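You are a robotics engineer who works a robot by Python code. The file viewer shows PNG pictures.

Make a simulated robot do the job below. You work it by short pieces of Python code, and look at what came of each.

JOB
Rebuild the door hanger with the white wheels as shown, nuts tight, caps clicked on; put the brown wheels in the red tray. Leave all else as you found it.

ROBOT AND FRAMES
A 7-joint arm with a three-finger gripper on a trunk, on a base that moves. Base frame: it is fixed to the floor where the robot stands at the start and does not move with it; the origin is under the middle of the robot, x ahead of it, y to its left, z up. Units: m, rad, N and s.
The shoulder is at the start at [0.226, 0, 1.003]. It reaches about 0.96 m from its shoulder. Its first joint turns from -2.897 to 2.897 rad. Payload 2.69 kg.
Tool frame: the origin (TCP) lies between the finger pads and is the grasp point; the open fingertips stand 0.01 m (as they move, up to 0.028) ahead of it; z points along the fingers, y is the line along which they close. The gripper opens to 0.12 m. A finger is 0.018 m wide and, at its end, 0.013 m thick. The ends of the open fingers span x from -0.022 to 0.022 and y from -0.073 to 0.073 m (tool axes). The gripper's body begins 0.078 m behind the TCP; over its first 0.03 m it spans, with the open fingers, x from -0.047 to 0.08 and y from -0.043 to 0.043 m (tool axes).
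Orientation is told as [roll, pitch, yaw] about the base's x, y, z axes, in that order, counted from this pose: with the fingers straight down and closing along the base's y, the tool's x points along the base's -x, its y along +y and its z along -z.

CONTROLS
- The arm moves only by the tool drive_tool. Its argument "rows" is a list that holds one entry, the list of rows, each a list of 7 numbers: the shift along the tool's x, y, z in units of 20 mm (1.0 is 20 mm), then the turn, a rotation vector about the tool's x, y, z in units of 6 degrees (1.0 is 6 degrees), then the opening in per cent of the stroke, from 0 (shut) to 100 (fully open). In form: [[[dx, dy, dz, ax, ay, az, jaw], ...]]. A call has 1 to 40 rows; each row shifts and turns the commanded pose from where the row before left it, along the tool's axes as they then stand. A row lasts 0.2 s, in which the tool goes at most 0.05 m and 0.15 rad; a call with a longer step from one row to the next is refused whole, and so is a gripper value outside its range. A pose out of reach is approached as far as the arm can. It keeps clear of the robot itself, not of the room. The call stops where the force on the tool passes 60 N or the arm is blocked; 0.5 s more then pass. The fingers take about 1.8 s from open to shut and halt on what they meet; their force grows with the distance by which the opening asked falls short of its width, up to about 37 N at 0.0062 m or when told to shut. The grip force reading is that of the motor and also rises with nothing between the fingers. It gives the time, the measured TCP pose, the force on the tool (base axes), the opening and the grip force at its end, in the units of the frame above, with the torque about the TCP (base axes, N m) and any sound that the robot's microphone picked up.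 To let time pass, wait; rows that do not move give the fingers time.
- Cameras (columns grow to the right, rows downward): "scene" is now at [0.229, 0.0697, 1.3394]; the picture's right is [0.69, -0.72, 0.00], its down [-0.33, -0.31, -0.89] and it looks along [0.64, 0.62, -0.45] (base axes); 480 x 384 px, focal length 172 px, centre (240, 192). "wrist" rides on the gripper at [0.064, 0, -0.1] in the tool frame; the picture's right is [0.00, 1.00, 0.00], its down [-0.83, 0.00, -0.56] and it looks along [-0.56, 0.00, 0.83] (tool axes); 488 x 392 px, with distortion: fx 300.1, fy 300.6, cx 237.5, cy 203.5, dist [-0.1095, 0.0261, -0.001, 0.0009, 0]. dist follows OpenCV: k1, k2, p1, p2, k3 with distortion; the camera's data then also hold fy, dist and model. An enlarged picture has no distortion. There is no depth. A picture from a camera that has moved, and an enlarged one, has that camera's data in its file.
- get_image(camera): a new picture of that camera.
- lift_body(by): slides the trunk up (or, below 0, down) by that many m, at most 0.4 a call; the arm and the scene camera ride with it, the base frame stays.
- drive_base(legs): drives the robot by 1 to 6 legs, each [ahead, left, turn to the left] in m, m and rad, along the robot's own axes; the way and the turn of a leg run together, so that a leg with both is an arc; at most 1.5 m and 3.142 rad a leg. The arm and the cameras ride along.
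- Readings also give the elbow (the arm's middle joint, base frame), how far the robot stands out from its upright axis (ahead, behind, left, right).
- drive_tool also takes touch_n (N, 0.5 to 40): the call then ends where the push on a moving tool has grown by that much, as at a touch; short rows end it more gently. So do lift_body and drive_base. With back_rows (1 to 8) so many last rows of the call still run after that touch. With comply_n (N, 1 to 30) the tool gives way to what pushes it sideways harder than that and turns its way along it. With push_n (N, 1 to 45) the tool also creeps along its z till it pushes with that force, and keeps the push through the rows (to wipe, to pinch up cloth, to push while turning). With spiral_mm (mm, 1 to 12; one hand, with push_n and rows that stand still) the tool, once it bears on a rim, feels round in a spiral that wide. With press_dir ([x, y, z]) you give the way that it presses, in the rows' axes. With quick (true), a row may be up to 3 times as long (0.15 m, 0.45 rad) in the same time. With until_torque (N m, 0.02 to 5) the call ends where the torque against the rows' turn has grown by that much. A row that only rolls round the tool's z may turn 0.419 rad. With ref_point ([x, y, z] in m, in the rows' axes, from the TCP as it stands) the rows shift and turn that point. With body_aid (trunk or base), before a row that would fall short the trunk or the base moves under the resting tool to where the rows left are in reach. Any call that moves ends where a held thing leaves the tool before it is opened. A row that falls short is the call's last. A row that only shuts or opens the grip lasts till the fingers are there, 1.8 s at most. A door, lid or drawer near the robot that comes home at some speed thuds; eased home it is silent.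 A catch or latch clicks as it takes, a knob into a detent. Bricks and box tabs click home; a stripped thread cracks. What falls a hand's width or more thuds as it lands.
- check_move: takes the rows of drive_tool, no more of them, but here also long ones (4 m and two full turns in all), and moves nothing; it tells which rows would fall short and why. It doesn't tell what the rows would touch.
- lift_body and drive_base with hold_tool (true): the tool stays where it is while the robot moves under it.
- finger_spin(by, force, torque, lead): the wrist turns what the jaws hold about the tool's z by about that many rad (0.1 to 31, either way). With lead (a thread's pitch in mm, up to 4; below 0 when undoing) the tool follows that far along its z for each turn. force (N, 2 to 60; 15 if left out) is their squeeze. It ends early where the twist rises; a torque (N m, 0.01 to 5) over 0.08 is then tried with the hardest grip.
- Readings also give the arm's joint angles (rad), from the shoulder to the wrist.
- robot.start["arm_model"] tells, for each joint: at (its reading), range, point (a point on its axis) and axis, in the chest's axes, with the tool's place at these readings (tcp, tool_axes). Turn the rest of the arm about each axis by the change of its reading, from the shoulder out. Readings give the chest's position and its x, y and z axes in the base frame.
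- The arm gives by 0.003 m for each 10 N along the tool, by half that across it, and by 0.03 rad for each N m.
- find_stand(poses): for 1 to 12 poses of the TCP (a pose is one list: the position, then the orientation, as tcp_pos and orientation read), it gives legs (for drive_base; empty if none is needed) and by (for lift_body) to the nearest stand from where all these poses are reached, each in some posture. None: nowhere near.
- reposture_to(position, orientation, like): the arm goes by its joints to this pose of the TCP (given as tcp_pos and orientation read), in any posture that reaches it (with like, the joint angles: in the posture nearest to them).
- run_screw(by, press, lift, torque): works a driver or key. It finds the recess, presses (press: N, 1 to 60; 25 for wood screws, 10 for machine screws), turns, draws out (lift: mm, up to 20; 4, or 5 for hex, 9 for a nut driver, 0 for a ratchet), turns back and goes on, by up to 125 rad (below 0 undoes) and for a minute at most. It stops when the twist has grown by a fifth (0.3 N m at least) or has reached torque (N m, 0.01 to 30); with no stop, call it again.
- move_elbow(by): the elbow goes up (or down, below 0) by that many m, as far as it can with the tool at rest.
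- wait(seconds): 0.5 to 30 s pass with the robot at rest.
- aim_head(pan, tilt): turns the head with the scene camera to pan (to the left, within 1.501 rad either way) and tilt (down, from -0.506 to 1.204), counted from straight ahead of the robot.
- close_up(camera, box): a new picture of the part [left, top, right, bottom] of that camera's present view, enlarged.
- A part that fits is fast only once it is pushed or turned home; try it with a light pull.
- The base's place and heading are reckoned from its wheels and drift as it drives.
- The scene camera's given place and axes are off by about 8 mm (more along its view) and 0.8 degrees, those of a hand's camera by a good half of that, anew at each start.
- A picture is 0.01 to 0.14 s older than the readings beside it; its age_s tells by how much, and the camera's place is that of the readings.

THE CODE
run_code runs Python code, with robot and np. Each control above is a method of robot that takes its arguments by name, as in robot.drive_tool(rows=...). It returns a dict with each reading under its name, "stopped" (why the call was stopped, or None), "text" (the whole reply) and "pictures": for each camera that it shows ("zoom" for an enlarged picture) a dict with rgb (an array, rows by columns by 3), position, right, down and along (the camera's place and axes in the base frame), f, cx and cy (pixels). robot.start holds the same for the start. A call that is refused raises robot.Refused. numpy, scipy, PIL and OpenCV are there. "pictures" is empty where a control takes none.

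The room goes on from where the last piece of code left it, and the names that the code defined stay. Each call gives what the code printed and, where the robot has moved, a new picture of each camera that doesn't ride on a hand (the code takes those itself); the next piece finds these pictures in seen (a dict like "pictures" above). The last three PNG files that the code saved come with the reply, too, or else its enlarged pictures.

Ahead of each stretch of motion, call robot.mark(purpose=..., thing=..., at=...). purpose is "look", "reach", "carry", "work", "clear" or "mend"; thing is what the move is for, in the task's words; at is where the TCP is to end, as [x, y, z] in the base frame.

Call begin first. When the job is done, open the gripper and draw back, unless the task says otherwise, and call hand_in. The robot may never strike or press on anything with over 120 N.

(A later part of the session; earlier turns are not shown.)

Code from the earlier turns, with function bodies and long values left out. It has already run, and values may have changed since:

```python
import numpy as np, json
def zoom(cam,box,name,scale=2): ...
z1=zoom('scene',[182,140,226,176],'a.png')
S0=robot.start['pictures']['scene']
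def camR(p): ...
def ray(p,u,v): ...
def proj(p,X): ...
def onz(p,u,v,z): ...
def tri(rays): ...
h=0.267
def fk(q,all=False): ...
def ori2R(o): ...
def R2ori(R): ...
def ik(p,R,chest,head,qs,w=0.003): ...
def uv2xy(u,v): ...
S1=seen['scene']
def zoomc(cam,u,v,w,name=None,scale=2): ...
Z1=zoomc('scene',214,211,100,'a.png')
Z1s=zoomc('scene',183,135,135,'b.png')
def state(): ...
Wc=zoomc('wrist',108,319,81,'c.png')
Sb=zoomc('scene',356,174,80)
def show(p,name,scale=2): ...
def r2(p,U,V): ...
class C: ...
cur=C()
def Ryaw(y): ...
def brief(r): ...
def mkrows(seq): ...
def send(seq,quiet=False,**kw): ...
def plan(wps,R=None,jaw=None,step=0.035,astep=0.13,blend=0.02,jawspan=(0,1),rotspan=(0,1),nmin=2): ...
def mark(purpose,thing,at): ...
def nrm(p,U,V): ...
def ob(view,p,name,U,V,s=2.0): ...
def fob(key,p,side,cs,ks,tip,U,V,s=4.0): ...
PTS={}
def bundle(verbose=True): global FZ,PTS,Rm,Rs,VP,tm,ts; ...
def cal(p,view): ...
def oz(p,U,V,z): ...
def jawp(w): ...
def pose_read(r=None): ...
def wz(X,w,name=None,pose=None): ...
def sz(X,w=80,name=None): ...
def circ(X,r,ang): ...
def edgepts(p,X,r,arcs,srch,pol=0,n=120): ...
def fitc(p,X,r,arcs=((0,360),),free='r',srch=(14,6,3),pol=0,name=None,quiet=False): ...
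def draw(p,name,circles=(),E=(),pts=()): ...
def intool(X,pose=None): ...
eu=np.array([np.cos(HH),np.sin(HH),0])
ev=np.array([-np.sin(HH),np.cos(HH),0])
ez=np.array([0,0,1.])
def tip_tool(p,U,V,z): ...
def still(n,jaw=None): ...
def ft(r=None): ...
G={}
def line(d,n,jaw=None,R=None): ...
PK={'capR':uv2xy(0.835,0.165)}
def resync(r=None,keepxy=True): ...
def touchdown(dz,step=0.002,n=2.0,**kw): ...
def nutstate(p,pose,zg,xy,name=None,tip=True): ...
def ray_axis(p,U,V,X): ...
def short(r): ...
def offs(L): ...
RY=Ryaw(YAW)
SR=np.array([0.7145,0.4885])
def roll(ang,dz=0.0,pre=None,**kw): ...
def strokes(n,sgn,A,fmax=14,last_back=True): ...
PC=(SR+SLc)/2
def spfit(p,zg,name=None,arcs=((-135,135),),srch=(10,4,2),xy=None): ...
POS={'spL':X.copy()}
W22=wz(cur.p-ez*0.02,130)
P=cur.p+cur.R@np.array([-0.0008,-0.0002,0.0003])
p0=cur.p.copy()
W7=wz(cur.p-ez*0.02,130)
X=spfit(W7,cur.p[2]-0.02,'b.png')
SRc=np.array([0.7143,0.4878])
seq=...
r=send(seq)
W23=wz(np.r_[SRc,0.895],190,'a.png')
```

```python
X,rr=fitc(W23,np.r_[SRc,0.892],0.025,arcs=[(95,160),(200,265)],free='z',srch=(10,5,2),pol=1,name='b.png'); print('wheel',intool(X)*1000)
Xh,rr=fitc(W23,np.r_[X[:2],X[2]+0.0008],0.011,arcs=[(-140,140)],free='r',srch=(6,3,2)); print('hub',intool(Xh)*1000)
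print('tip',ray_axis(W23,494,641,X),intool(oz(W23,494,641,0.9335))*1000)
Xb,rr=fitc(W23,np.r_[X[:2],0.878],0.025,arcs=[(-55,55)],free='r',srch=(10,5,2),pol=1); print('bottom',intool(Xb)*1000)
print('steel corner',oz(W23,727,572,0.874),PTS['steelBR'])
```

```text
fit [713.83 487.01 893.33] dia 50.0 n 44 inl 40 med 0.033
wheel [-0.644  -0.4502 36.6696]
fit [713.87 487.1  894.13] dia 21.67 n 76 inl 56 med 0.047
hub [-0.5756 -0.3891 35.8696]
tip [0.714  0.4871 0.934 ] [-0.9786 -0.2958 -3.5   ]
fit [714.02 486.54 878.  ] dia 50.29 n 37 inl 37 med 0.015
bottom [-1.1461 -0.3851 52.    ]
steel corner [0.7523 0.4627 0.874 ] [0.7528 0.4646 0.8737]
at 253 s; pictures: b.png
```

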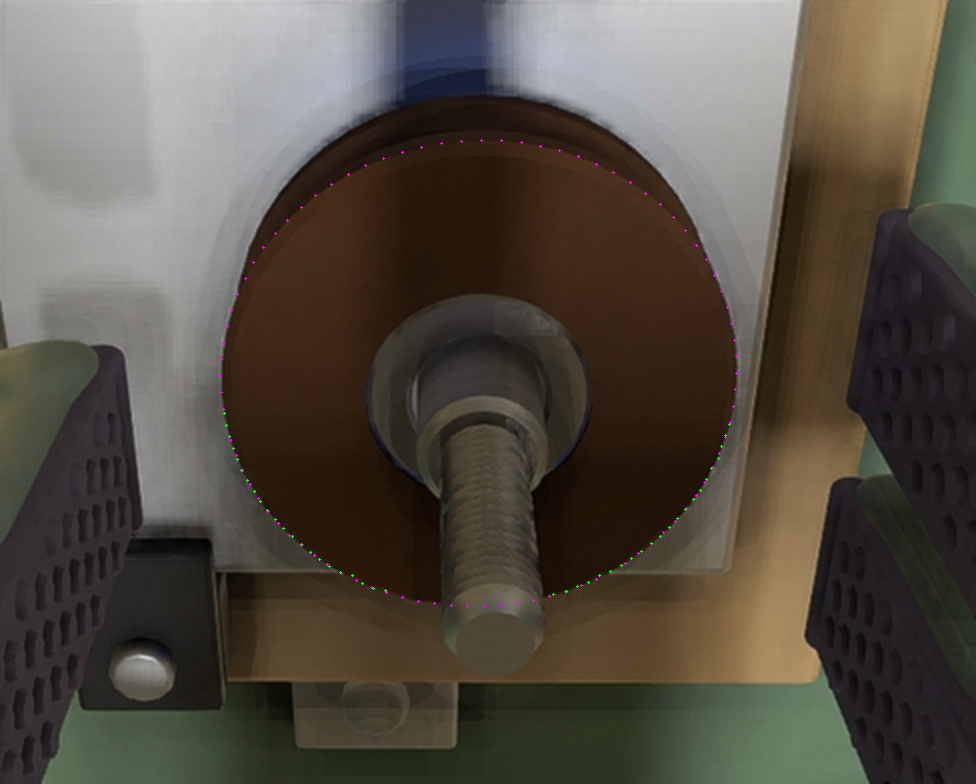

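```python
def xy2uv(P): return np.array([P[0]*np.cos(h)+P[1]*np.sin(h),-P[0]*np.sin(h)+P[1]*np.cos(h)])
Xs,e=tri([r2(cal(Z1s,'S'),912,90),r2(z1 if 0 else S0,770/3*2,453/3*2)]); print('sheet top right',Xs,xy2uv(Xs),e)
print('support corner',xy2uv(oz(cal(Z1s,'S'),928,557,0.848)))
P=cur.p+cur.R@np.array([-0.0008,-0.0006,0]); P[2]=0.9067
seq=plan([P],jaw=jawp(0.061),step=0.012)+[(P,RY,jawp(0.061))]+[(P,RY,jawp(0.046))]*3
r=send(seq); G['whR']=cur.p.copy()
W24=wz(cur.p-ez*0.015,200,'a.png')
X,rr=fitc(W24,np.r_[cur.p[:2],0.8933],0.025,arcs=[(125,160),(200,235),(-60,60)],free='z',srch=(6,3,2),name='a.png'); print('wheel',intool(X)*1000)
```

```text
sheet top right [0.8292 0.5417 1.156 ] [0.9427 0.3037] [0.00048674267942280135, 0.00048674267942286614]
support corner [1.1014 0.3452]
cmd [0.7137 0.4868 0.9067] [ 0.      0.     -1.3188]
time_s:255.3 | tcp_pos:[0.7136, 0.4871, 0.9074] | orientation:[0.006, -0.001, -1.315] | contact_force:[0.0, -0.2, 0.4] | ft_torque:[0.0, -0.01, 0.02] | width:0.0493 | gripper_force:16.9 | joint angles:[0.827, 1.906, -1.22, 2.393, -1.096, 1.553, 0.058] | chest position:[0.3947, 0.2607, 1.0037]
  >> mean force: [0.09, 0.05, -0.05]
  >> joints allow a turn about the tool's z of: [2.967, -3.142]
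fit [713.99 487.8  892.72] dia 50.0 n 63 inl 55 med 0.043
wheel [ 0.8761  0.4969 13.9819]
at 255 s; pictures: scene, a.png
```

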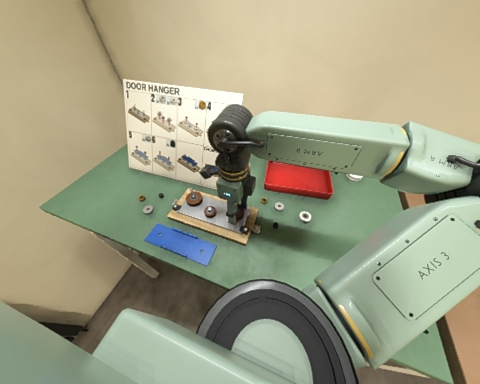

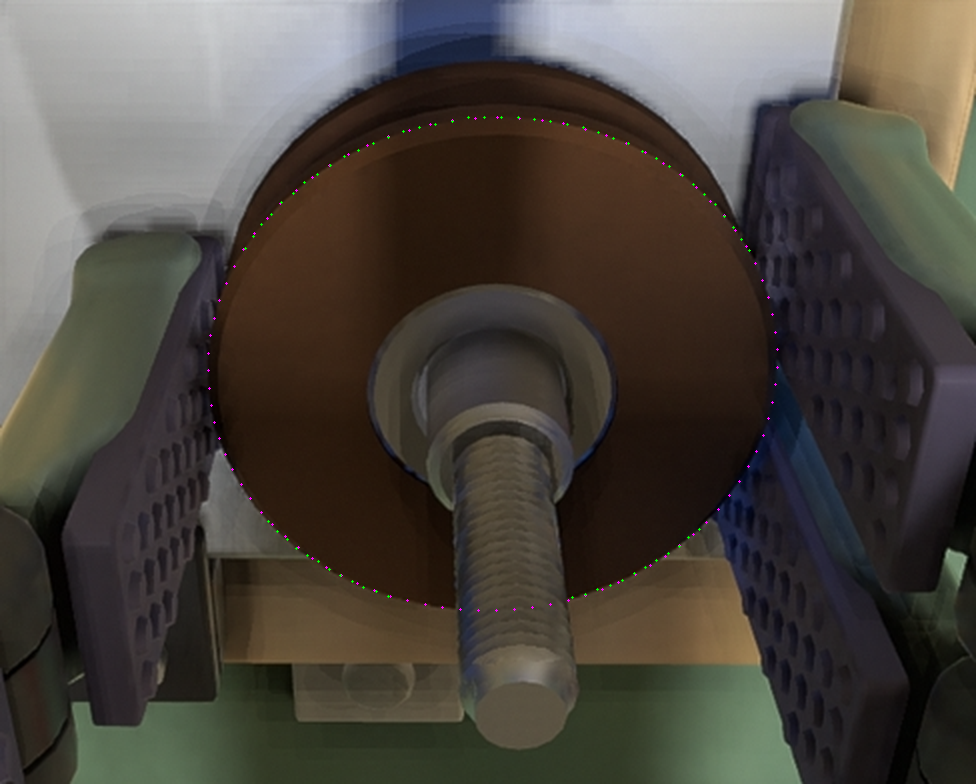

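```python
q=cal(Z1s,'S')
BL=oz(q,97,614,0.848); BR=oz(cal(Z1,'S'),629,211,0.848); sup=oz(q,928,557,0.848)
e1=(BL-BR)/np.linalg.norm(BL-BR); print('bottom',xy2uv(BL),xy2uv(BR),np.linalg.norm(BL-BR),'support along',(sup-BR)@e1)
o,d=r2(q,912,90); T=o+d*((BR-o)@e1)/(d@e1); print('top right',T,xy2uv(T))
o,d=r2(cal(S1,'S'),124*2,78.5*2); T2=o+d*((BL-o)@e1)/(d@e1); print('top left',T2,xy2uv(T2))
q=cal(S1,'S')
for n,(u,v) in dict(FL=(264,187),FR=(334,196),BR=(330,162),BL=(269,156)).items(): print('tray',n,xy2uv(onz(q,u,v,0.878)))
for P in [(0.9517,0.281),(0.8707,0.4829),(1.0129,0.5439),(1.0941,0.34)]: print(xy2uv(P))
```

```text
bottom [0.9007 0.768 ] [0.9084 0.3409] 0.42714701591881726 support along 0.000874339419580701
top right [0.9315 0.611  1.1123] [1.0597 0.3436]
top left [0.8169 1.0226 1.1123] [1.0577 0.7708]
tray FL [0.947  0.2318]
tray FR [0.9825 0.0142]
tray BR [1.1545 0.0286]
tray BL [1.1147 0.2548]
[0.9921 0.0199]
[0.9673 0.2361]
[1.1205 0.2574]
[1.145  0.0393]
at 255 s; pictures: none, as the robot has not moved
```

```python
def to_tray(name,u,v,wopen,via):
    T=uv2xy(u,v)
    mark('carry',name,np.r_[T,0.88])
    p0=cur.p.copy()
    r=send([(p0+ez*z,cur.R.copy(),cur.jaw) for z in np.cumsum([0.003]+[0.005]*5)],touch_n=8,quiet=True); print(short(r)); assert not r['stopped']
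    seq=plan([np.r_[p0[:2],0.998]]+[np.r_[uv2xy(*w),0.985] for w in via]+[np.r_[T,0.95],np.r_[T,0.887]],blend=0.024,step=0.04)
    c=robot.check_move(rows=[mkrows(seq)])['text']; assert 'every row' in c,c
    r=send(seq,quiet=True); print(short(r))
    r=touchdown(0.014,step=0.002,quiet=True); print(short(r)); assert r['stopped']
    mark('clear',name,np.r_[T,0.93])
    r=send(still(1,jawp(wopen)),quiet=True)
    return T
T=to_tray('right brown wheel',1.057,0.127,0.060,[(0.88,0.19)])
W25=robot.get_image(camera='wrist')['pictures']['wrist']; show(W25,'a.png')
S25=sz(np.r_[PC,0.89],90,'b.png')
```

```text
t256.9 p[0.7125, 0.4875, 0.9358] yaw-1.315 F[-1.0, 1.0, -0.5] T[0.01, -0.01, 0.01] w0.0493 g16.9 q7 0.042  []
t259.8 p[0.9866, 0.4032, 0.8887] yaw-1.315 F[0.0, -0.6, -0.7] T[0.02, -0.01, 0.0] w0.0493 g16.8 q7 -0.723  []
t261.1 p[0.9871, 0.4032, 0.8826] yaw-1.315 F[0.4, 0.2, 0.1] T[-0.03, 0.03, 0.0] w0.0493 g17.1 q7 -0.723 stopped in row 4: the force on the tool changed by as much as was asked; the commanded pose now lies on the row's line, as far along as the tool got []
at 262 s; pictures: scene, a.png, b.png
```

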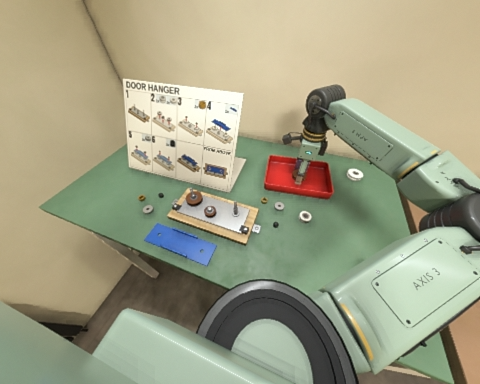

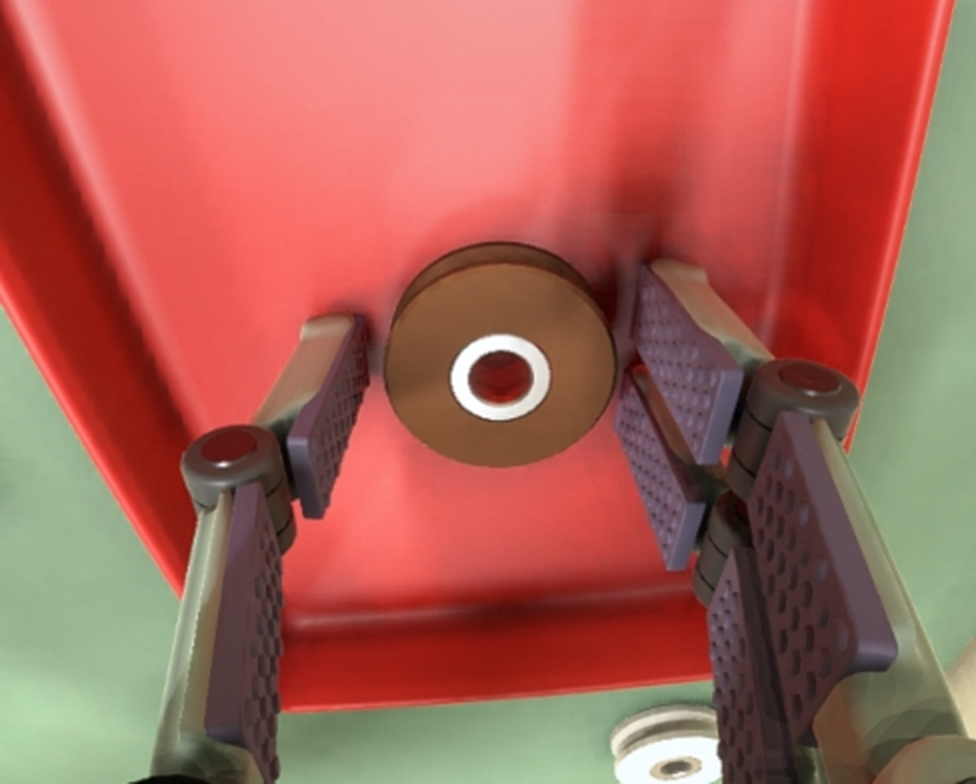

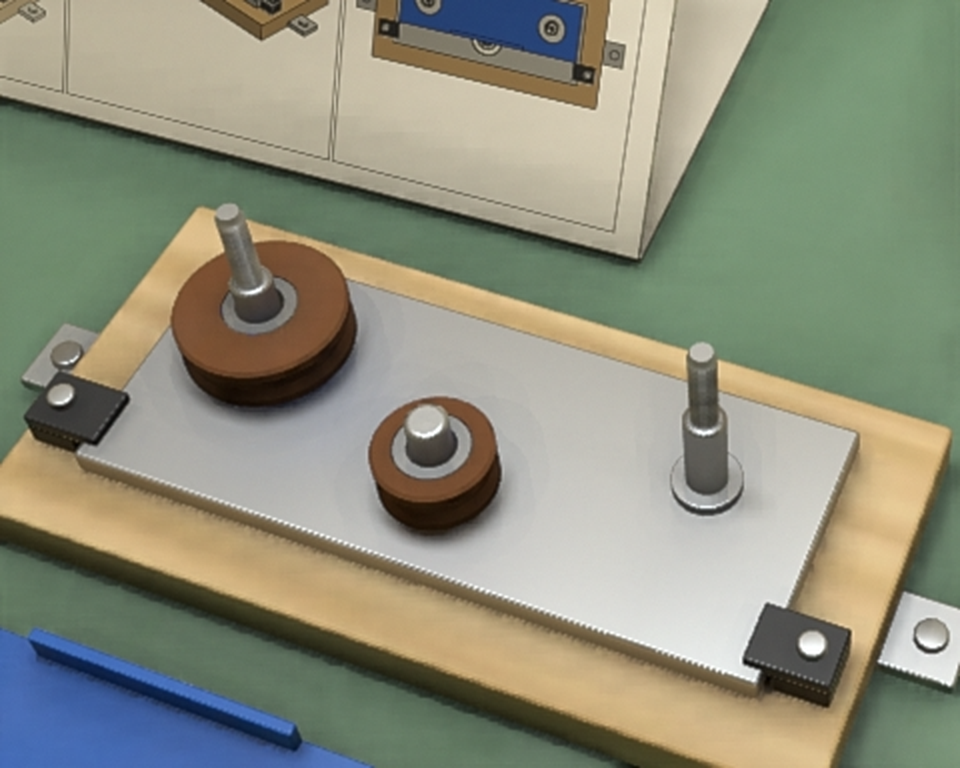

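```python
SM=np.array([0.6726,0.5482])
def from_tray(target,z,w,via):
    seq=plan([np.r_[cur.p[:2],0.96]]+[np.r_[uv2xy(*v_),0.982] for v_ in via]+[np.r_[target,0.982],np.r_[target,z]],blend=0.035,jaw=jawp(w),jawspan=(0.2,0.7),step=0.042)
    c=robot.check_move(rows=[mkrows(seq)])['text']; assert 'every row' in c,c
    return send(seq)
mark('reach','small brown wheel',np.r_[SM,0.907])
r=from_tray(SM-0.0003*eu[:2],0.93,0.048,[(0.88,0.19)])
W26=wz(np.r_[SM,0.895],150)
X,rr=fitc(W26,np.r_[SM,0.8933],0.017,arcs=[(95,265)],free='z',srch=(12,5,2),pol=1,name='a.png'); print('wheel',intool(X)*1000)
```

```text
cmd [0.6723 0.5481 0.93  ] [ 0.      0.     -1.3188]
time_s:265.2 | tcp_pos:[0.6713, 0.5489, 0.9298] | orientation:[0.0, -0.001, -1.316] | contact_force:[-0.3, 0.4, -0.9] | ft_torque:[0.01, 0.04, -0.01] | width:0.0485 | gripper_force:0.1 | joint angles:[0.552, 1.901, -1.189, 2.304, -1.072, 1.618, 0.267] | chest position:[0.3954, 0.2606, 1.0031]
  >> joints allow a turn about the tool's z of: [2.793, -3.316]
fit [672.4  547.16 893.88] dia 34.0 n 57 inl 57 med 0.005
wheel [-0.956  -0.1501 36.1216]
at 265 s; pictures: scene, a.png
```

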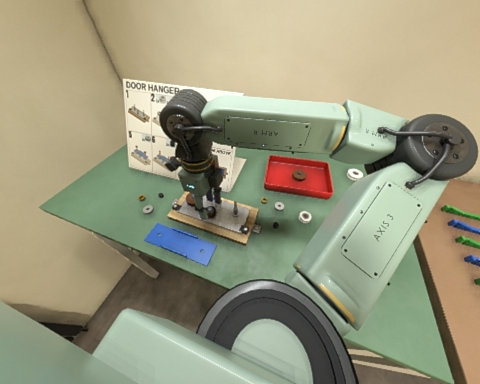

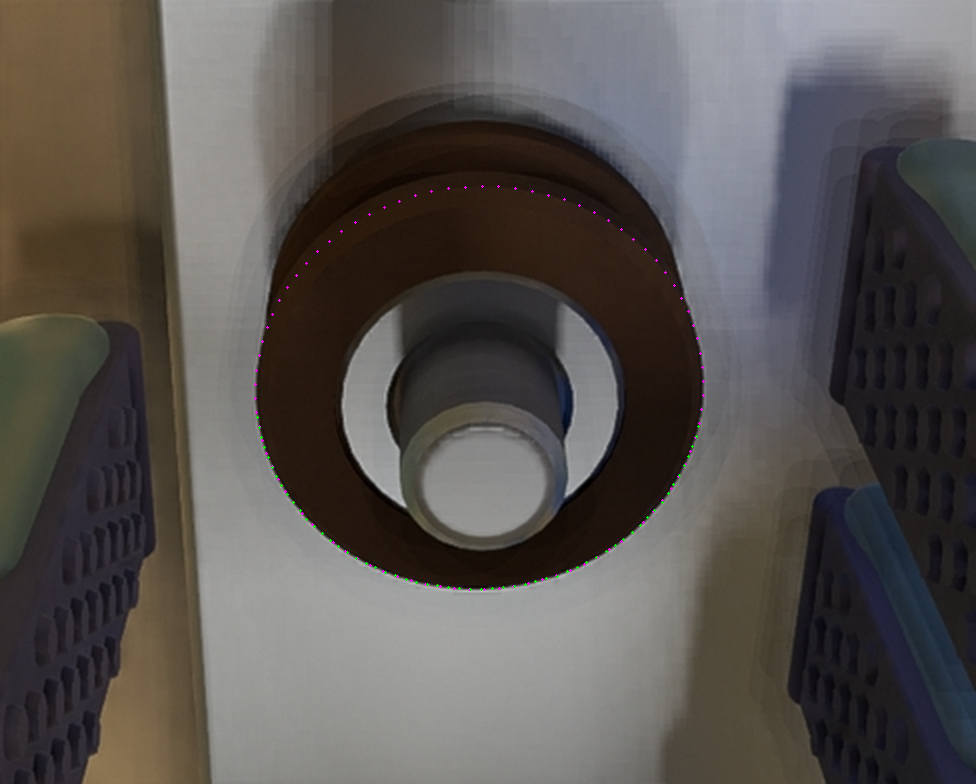

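```python
print('axle top',ray_axis(W26,484,483,X))
P=cur.p+cur.R@np.array([-0.0007,-0.0004,0]); P[2]=0.9075
seq=plan([P],jaw=jawp(0.045),step=0.012)+[(P,RY,jawp(0.045))]+[(P,RY,jawp(0.030))]*3
r=send(seq); G['whM']=cur.p.copy()
W27=wz(cur.p-ez*0.015,160,'b.png')
assert abs(r['width']-0.0335)<0.002
T=to_tray('small brown wheel',1.064,0.068,0.044,[(0.88,0.19)])
W25=robot.get_image(camera='wrist')['pictures']['wrist']; show(W25,'a.png')
```

```text
axle top [0.6724 0.5472 0.9066]
cmd [0.6721 0.5473 0.9075] [ 0.      0.     -1.3188]
time_s:267.0 | tcp_pos:[0.6731, 0.5484, 0.9067] | orientation:[-0.002, -0.001, -1.316] | contact_force:[0.4, -1.4, -0.4] | ft_torque:[0.01, 0.01, -0.02] | width:0.0333 | gripper_force:14.4 | joint angles:[0.555, 1.88, -1.241, 2.335, -1.121, 1.585, 0.274] | chest position:[0.3954, 0.2606, 1.0031]
  >> mean force: [-0.41, -0.16, -0.05]
  >> joints allow a turn about the tool's z of: [2.793, -3.316]
t268.7 p[0.672, 0.5468, 0.9348] yaw-1.316 F[0.2, -0.1, 0.7] T[0.0, 0.02, -0.01] w0.0333 g14.1 q7 0.26  []
t272.0 p[1.0098, 0.3475, 0.8873] yaw-1.316 F[-0.1, -0.4, -0.2] T[0.0, -0.01, 0.01] w0.0333 g14.2 q7 -0.866  []
t273.4 p[1.0084, 0.3466, 0.8827] yaw-1.316 F[-0.4, -0.6, 0.4] T[0.0, -0.03, 0.03] w0.0333 g14.2 q7 -0.866 stopped in row 4: the force on the tool changed by as much as was asked; the commanded pose now lies on the row's line, as far along as the tool got []
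at 274 s; pictures: scene, b.png, a.png
```

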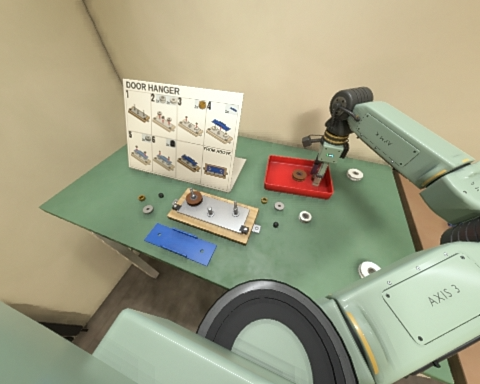

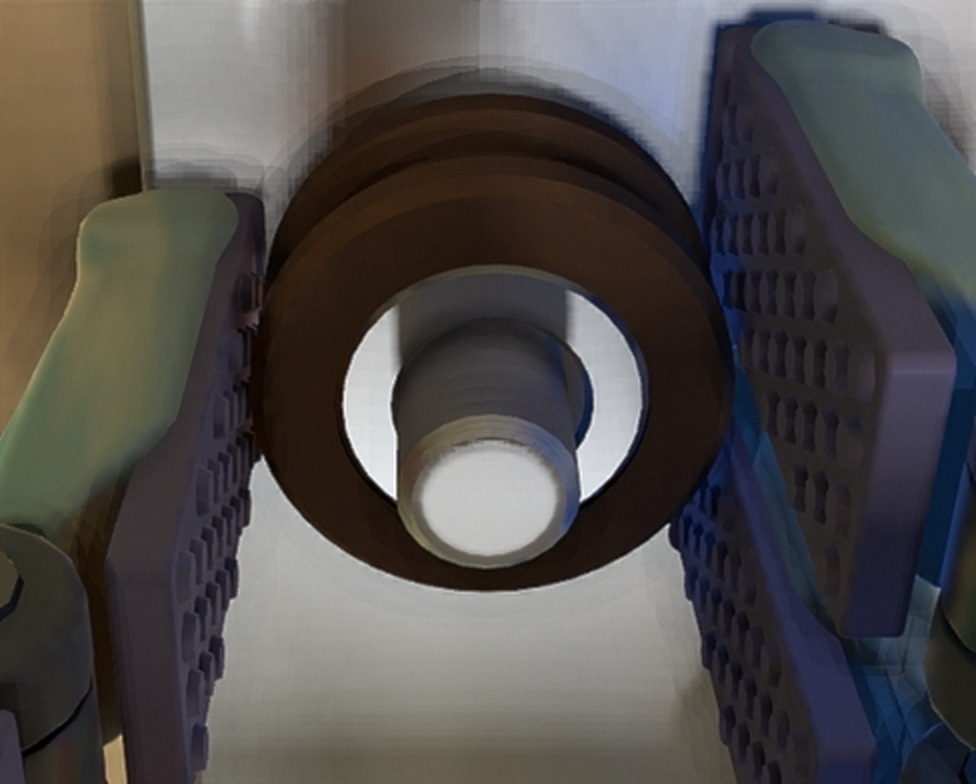

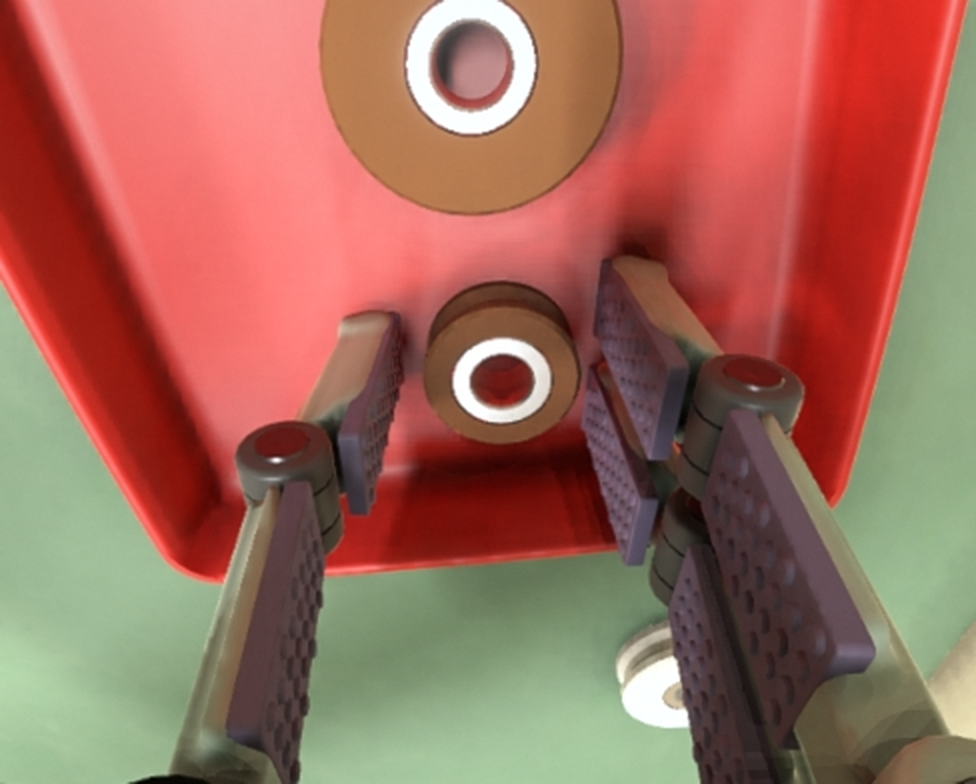

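```python
SLc=np.array([0.6803,0.6194])
mark('reach','left brown wheel',np.r_[SLc,0.907])
r=from_tray(SLc-0.0003*eu[:2],0.93,0.064,[(0.87,0.19),(0.82,0.33)])
W28=wz(np.r_[SLc,0.895],190)
X,rr=fitc(W28,np.r_[SLc,0.8933],0.025,arcs=[(95,160),(200,265)],free='z',srch=(10,5,2),pol=1,name='a.png'); print('wheel',intool(X)*1000)
```

```text
cmd [0.68   0.6193 0.93  ] [ 0.      0.     -1.3188]
time_s:277.6 | tcp_pos:[0.6794, 0.6184, 0.9306] | orientation:[0.003, -0.006, -1.317] | contact_force:[0.8, 0.6, 0.5] | ft_torque:[0.04, 0.03, -0.05] | width:0.0636 | gripper_force:0.1 | joint angles:[0.354, 1.929, -1.299, 2.117, -1.127, 1.611, 0.258] | chest position:[0.3946, 0.2612, 1.0038]
  >> joints allow a turn about the tool's z of: [2.793, -3.316]
fit [680.41 621.55 892.82] dia 50.0 n 44 inl 44 med 0.009
wheel [ 2.0565  0.9477 37.1796]
at 278 s; pictures: scene, a.png
```

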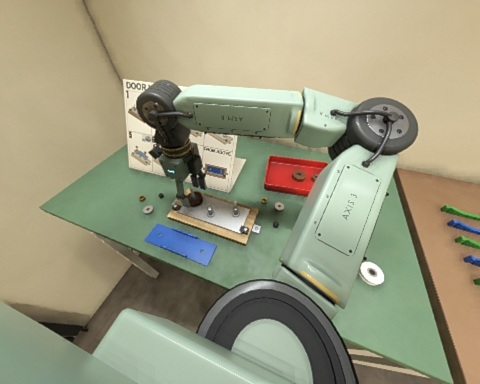

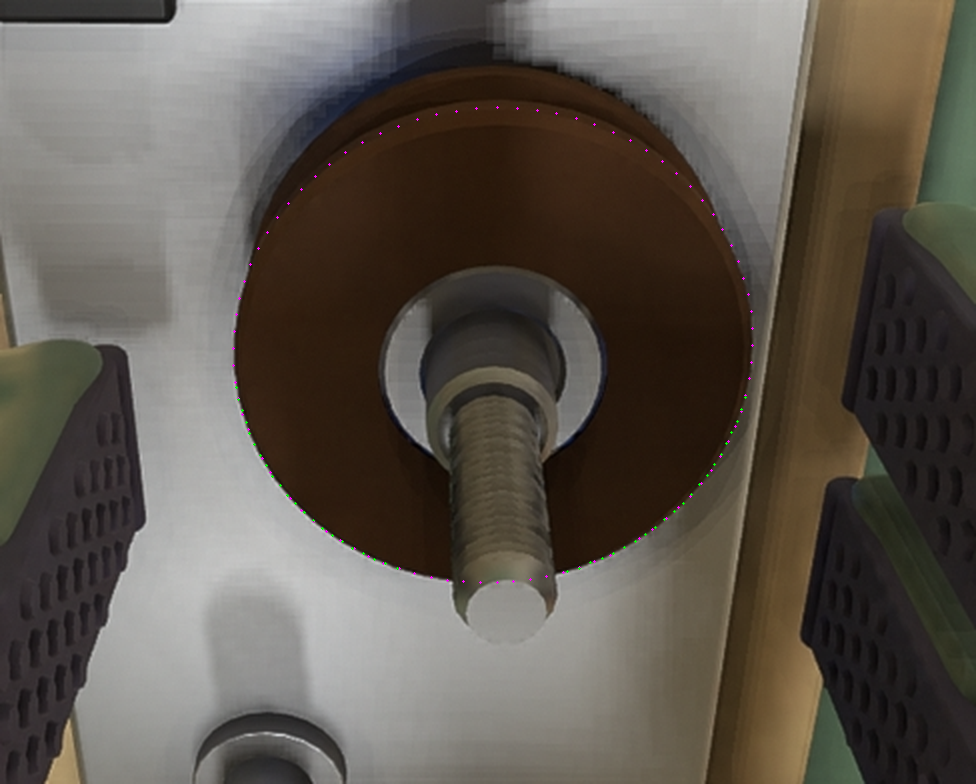

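```python
P=cur.p+cur.R@np.array([0.0018,0.0005,0]); P[2]=0.9065
seq=plan([P],jaw=jawp(0.061),step=0.012)+[(P,RY,jawp(0.061))]+[(P,RY,jawp(0.046))]*3
r=send(seq); G['whL']=cur.p.copy()
W29=wz(cur.p-ez*0.015,200,'b.png')
assert abs(r['width']-0.0495)<0.002 and np.linalg.norm(r['contact_force'])<7
T=to_tray('left brown wheel',1.05,0.187,0.060,[(0.82,0.33),(0.87,0.195)])
W25=robot.get_image(camera='wrist')['pictures']['wrist']; show(W25,'a.png')
S30=sz(np.r_[PC,0.89],90,'c.png')
```

```text
cmd [0.68   0.6212 0.9065] [ 0.      0.     -1.3188]
time_s:279.5 | tcp_pos:[0.6792, 0.619, 0.9055] | orientation:[0.001, -0.007, -1.313] | contact_force:[0.7, -0.1, 0.4] | ft_torque:[0.01, 0.02, -0.01] | width:0.0491 | gripper_force:14.1 | joint angles:[0.347, 1.906, -1.349, 2.142, -1.173, 1.574, 0.269] | chest position:[0.3945, 0.2613, 1.0038]
  >> mean force: [0.0, 0.05, -0.28]
  >> joints allow a turn about the tool's z of: [2.793, -3.316]
t281.1 p[0.6796, 0.6208, 0.9342] yaw-1.313 F[-0.2, -0.2, -0.7] T[0.03, 0.01, -0.02] w0.0491 g14.3 q7 0.257  []
t284.5 p[0.9637, 0.4584, 0.8878] yaw-1.314 F[0.7, -0.5, -1.3] T[0.0, 0.0, -0.02] w0.0491 g14.0 q7 -0.597  []
t285.8 p[0.9636, 0.4584, 0.8822] yaw-1.316 F[-0.3, 1.1, 1.7] T[0.01, 0.04, -0.01] w0.0491 g14.6 q7 -0.595 stopped in row 4: the force on the tool changed by as much as was asked; the commanded pose now lies on the row's line, as far along as the tool got []
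at 287 s; pictures: scene, b.png, a.png, c.png
```

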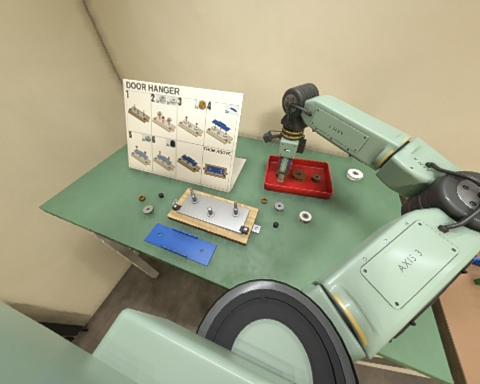

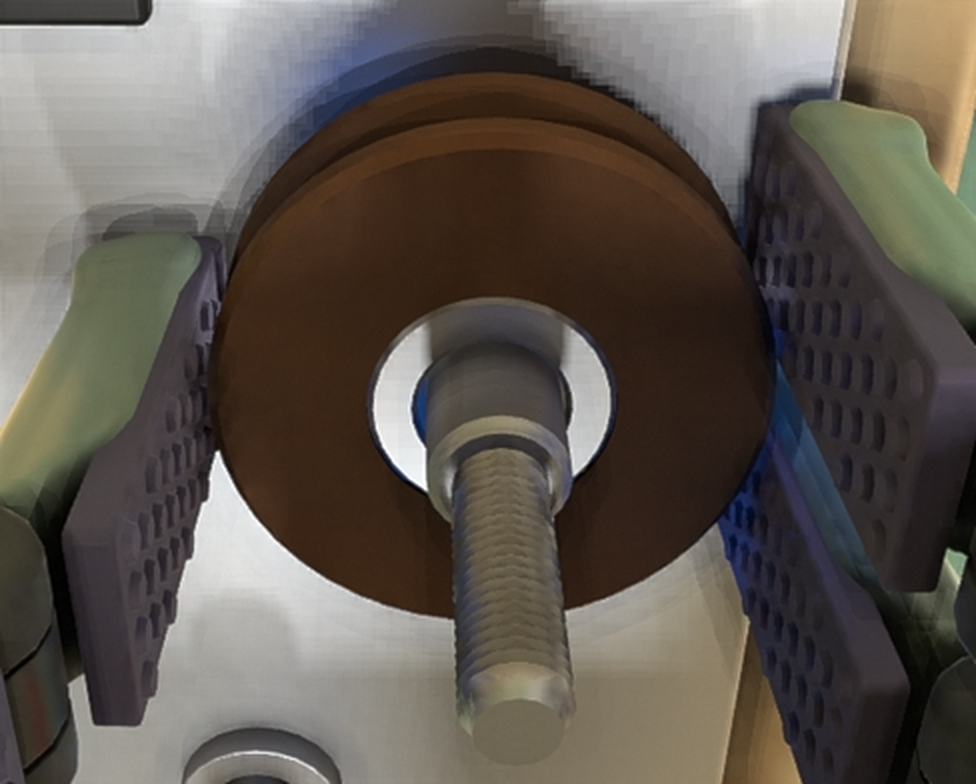

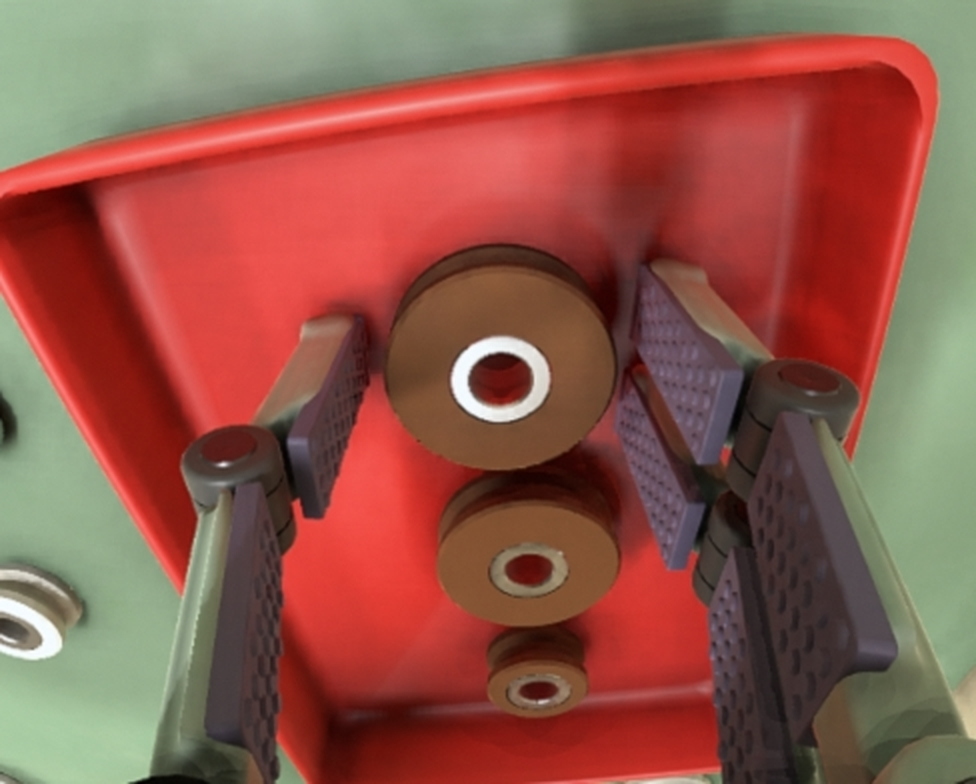

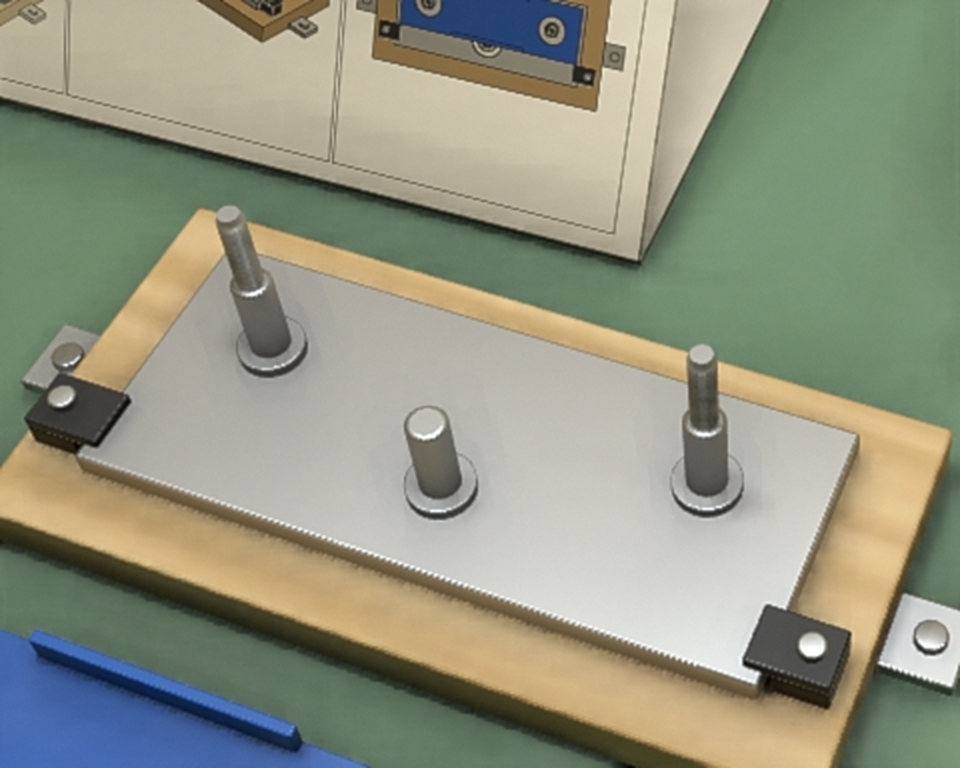

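```python
Xw3=oz(cal(Wc,'V1'),498,409,0.8635); Xw3b=oz(cal(Sb,'S'),476,375,0.8635); print(Xw3,Xw3b)
w3=((Xw3+Xw3b)/2)[:2]
mark('reach','far white wheel',np.r_[w3,0.877])
seq=plan([np.r_[cur.p[:2],0.955],np.r_[w3,0.955],np.r_[w3,0.905]],blend=0.035,jaw=jawp(0.068),jawspan=(0.2,0.7),step=0.04)
c=robot.check_move(rows=[mkrows(seq)])['text']; assert 'every row' in c,c
r=send(seq)
W31=wz(np.r_[w3,0.863],190,'a.png')
```

```text
[1.1135 0.2378 0.8635] [1.1151 0.2369 0.8635]
cmd [1.1143 0.2373 0.905 ] [ 0.      0.     -1.3188]
time_s:289.2 | tcp_pos:[1.1157, 0.2371, 0.9059] | orientation:[0.003, 0.001, -1.315] | contact_force:[0.7, 0.1, 0.5] | ft_torque:[0.03, 0.0, -0.01] | width:0.067 | gripper_force:0.1 | joint angles:[0.935, 1.752, -1.447, 1.164, -1.452, 1.752, -1.312] | chest position:[0.3956, 0.2614, 1.0031]
  >> joints allow a turn about the tool's z of: [4.363, -1.571]
at 289 s; pictures: scene, a.png
```

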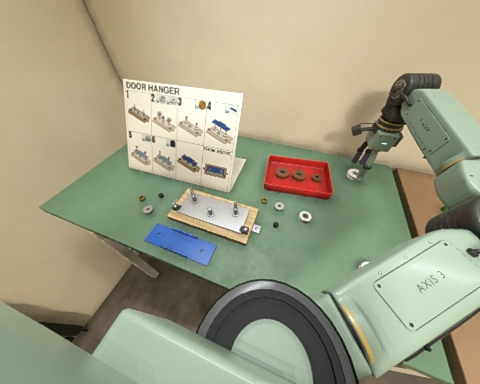

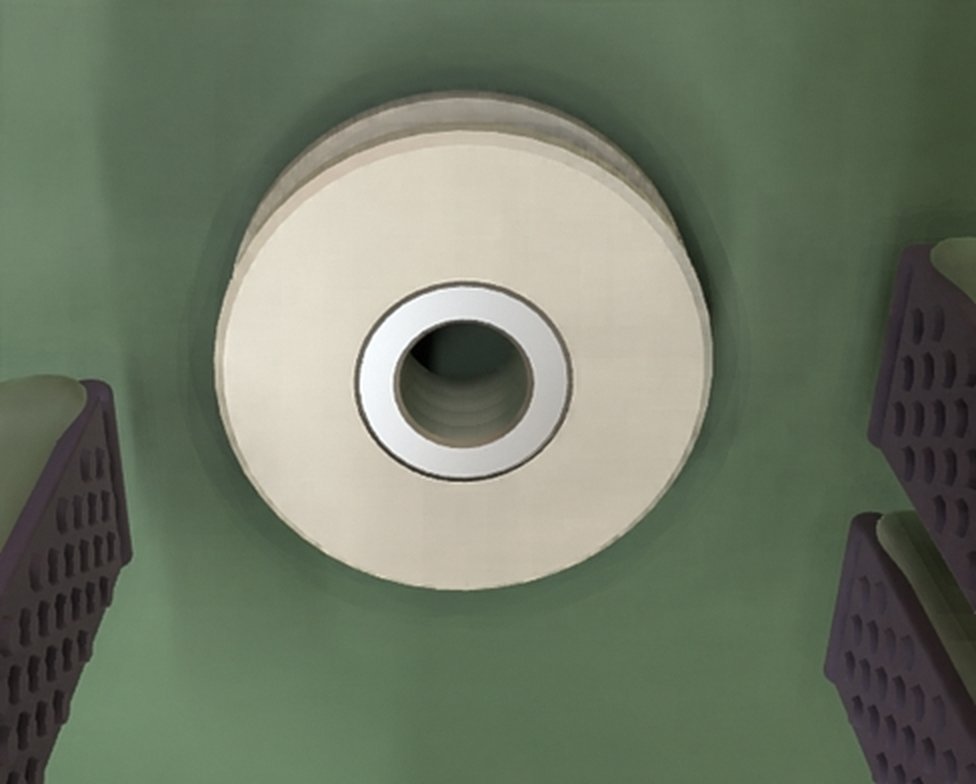

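```python
X,rr=fitc(W31,oz(W31,463,378,0.862),0.025,arcs=[(95,265)],free='z',srch=(8,4,2),pol=-1,name='b.png'); d=intool(X); print('wheel',d*1000)
Xh,rh=fitc(W31,np.r_[X[:2],X[2]+0.0008],0.011,free='r',srch=(4,2),pol=1); print('hub',intool(Xh)*1000)
P=X+cur.R@np.array([-0.0003,-0.0003,-0.0137]); print(P)
seq=plan([P],jaw=jawp(0.061),step=0.012)
r=send(seq+[(P,RY,jawp(0.061))],quiet=True); print(short(r))
W32=wz(cur.p-ez*0.015,200)
X,rr=fitc(W32,X,0.025,arcs=[(95,265)],free='z',srch=(8,4,2),pol=-1,name='a.png'); d=intool(X); print('wheel',d*1000)
```

```text
fit [1111.75  237.78  861.33] dia 50.0 n 56 inl 56 med 0.043
wheel [ 1.0616 -2.3382 43.6726]
fit [1111.82  237.7   862.13] dia 22.03 n 120 inl 120 med 0.005
hub [ 0.9658 -2.2923 42.8726]
[1.1115 0.2374 0.875 ]
t290.4 p[1.1111, 0.2385, 0.8767] yaw-1.315 F[0.4, 0.5, 4.3] T[-0.02, 0.13, -0.05] w0.0613 g0.2 q7 -1.29  []
fit [1112.68  236.74  860.64] dia 50.0 n 54 inl 49 med 0.044
wheel [-0.9448  0.9371 14.3873]
at 290 s; pictures: scene, b.png, a.png
```

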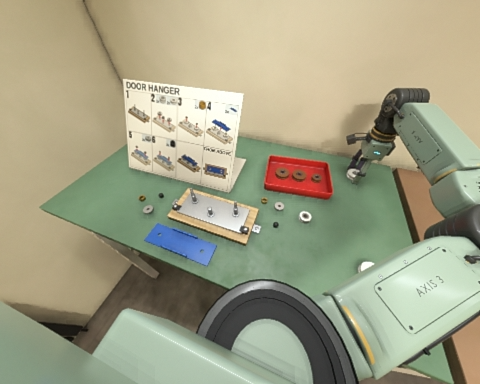

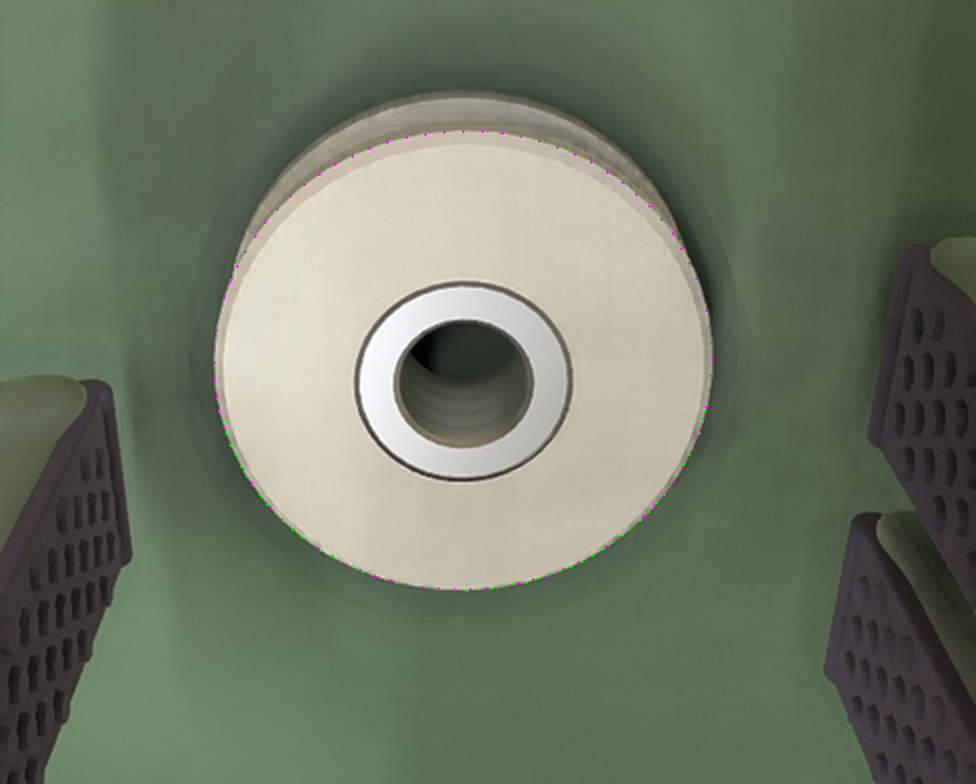

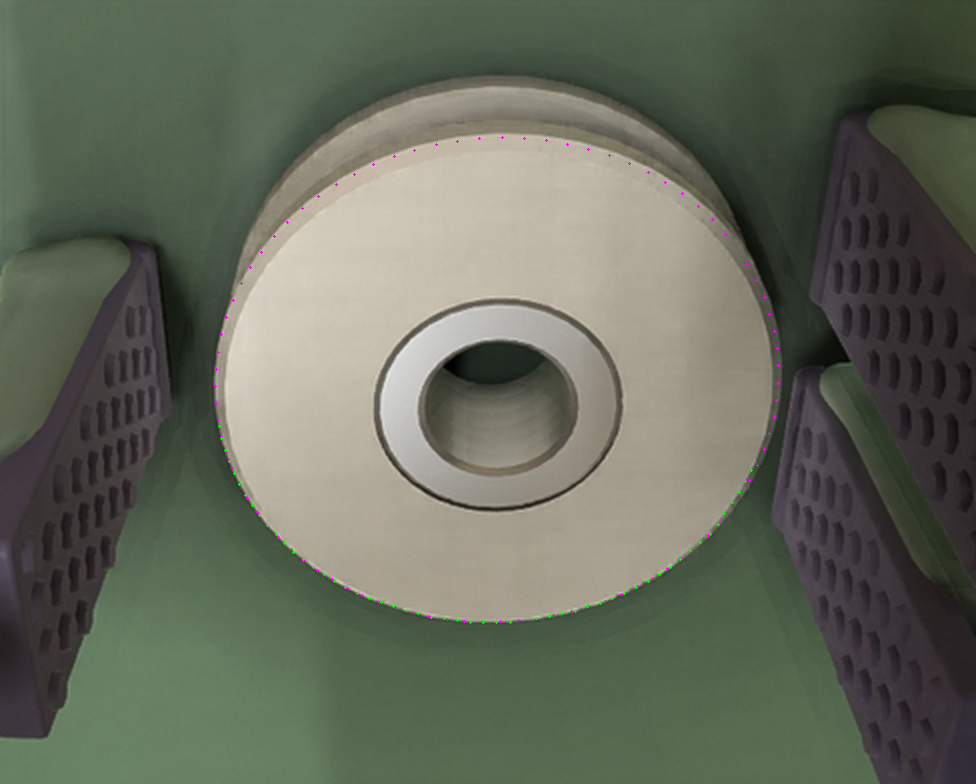

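```python
def hubfit(p,X0,name=None,srch=(8,4,2),arcs=((0,360),)):
    X,_=fitc(p,X0,0.011,arcs=arcs,free='z',srch=srch,pol=1,name=name); d=intool(X); print('hub in tool',d*1000); return X,d
Xh,d=hubfit(W32,oz(W32,498,404,0.862),srch=(5,3,2))
P=cur.p+cur.R@np.array([d[0]-0.0002,d[1]-0.0003,0])+0.0028*ez
r=send([(P,RY,jawp(0.061))]*2+[(P,RY,jawp(0.045))]*3)
W33=wz(cur.p-ez*0.015,200)
Xh,dW=hubfit(W33,cur.p-0.0145*ez,'a.png',srch=(12,5,2))
```

```text
fit [1112.64  237.24  862.18] dia 22.0 n 120 inl 120 med 0.002
hub in tool [-0.4496  1.0283 12.8522]
cmd [1.1124 0.237  0.8778] [ 0.      0.     -1.3188]
time_s:292.0 | tcp_pos:[1.1137, 0.2389, 0.8781] | orientation:[0.001, 0.001, -1.315] | contact_force:[0.1, -0.5, -0.6] | ft_torque:[-0.02, 0.04, 0.0] | width:0.0489 | gripper_force:20.8 | joint angles:[0.953, 1.716, -1.468, 1.208, -1.471, 1.716, -1.293] | chest position:[0.3956, 0.2615, 1.0031]
  >> mean force: [0.17, 0.11, 0.32]
  >> joints allow a turn about the tool's z of: [4.363, -1.571]
fit [1112.61  237.64  863.21] dia 22.0 n 120 inl 120 med 0.002
hub in tool [ 0.5931  0.3722 14.6167]
at 292 s; pictures: scene, a.png
```

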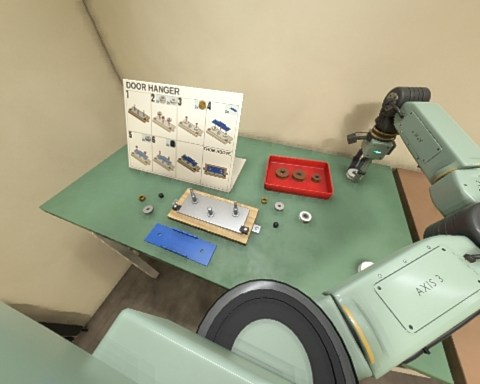

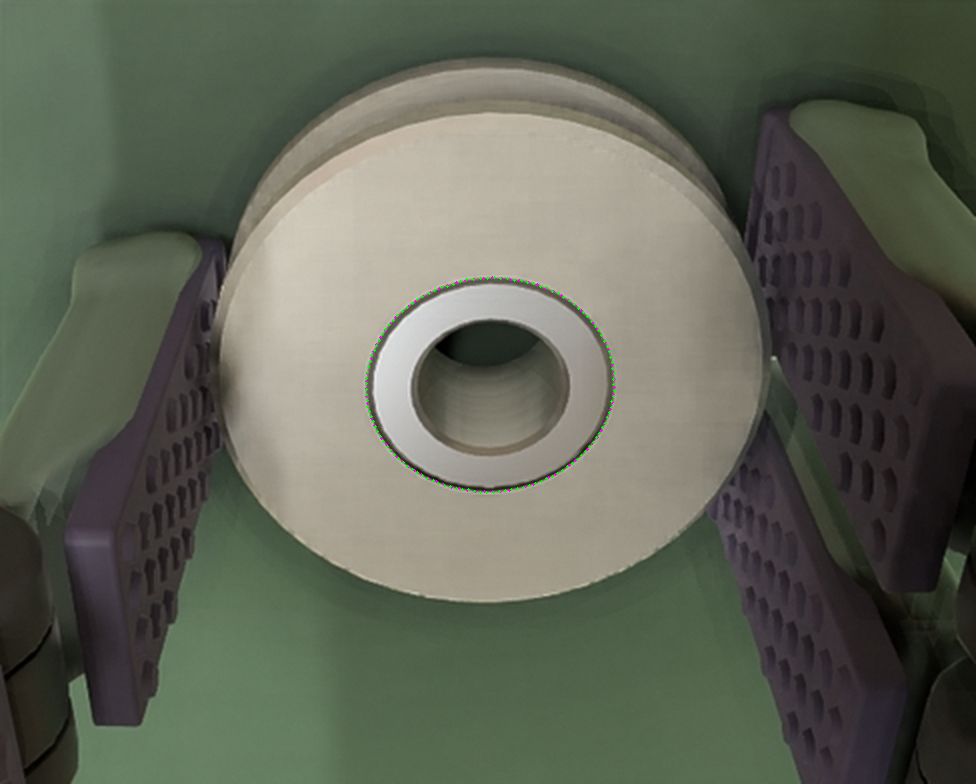

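```python
SLc=np.array([0.6804,0.6203])
mark('carry','white wheel',np.r_[SLc,0.907])
Hv=np.r_[SLc,0.973]-0.032*ev
seq=plan([np.r_[cur.p[:2],0.965],np.r_[uv2xy(0.86,0.17),0.975],np.r_[uv2xy(0.82,0.32),0.975],Hv],blend=0.04,step=0.04)
c=robot.check_move(rows=[mkrows(seq)])['text']; assert 'every row' in c,c
r=send(seq)
W33=wz(cur.p-ez*0.015,200); Xh,dW=hubfit(W33,cur.p-0.0146*ez)
W34=wz(np.r_[SLc,0.915],81,'a.png')
```

```text
cmd [0.6884 0.5893 0.973 ] [ 0.      0.     -1.3188]
time_s:296.2 | tcp_pos:[0.6883, 0.5893, 0.9718] | orientation:[0.001, -0.001, -1.315] | contact_force:[0.4, 0.3, -1.1] | ft_torque:[0.0, 0.02, 0.0] | width:0.0489 | gripper_force:20.9 | joint angles:[0.452, 1.965, -1.183, 2.115, -1.033, 1.674, 0.206] | chest position:[0.3957, 0.2615, 1.003]
  >> joints allow a turn about the tool's z of: [2.793, -3.316]
fit [688.57 590.07 958.53] dia 22.0 n 120 inl 120 med 0.001
hub in tool [ 0.6876  0.3713 14.4732]
at 296 s; pictures: scene, a.png
```

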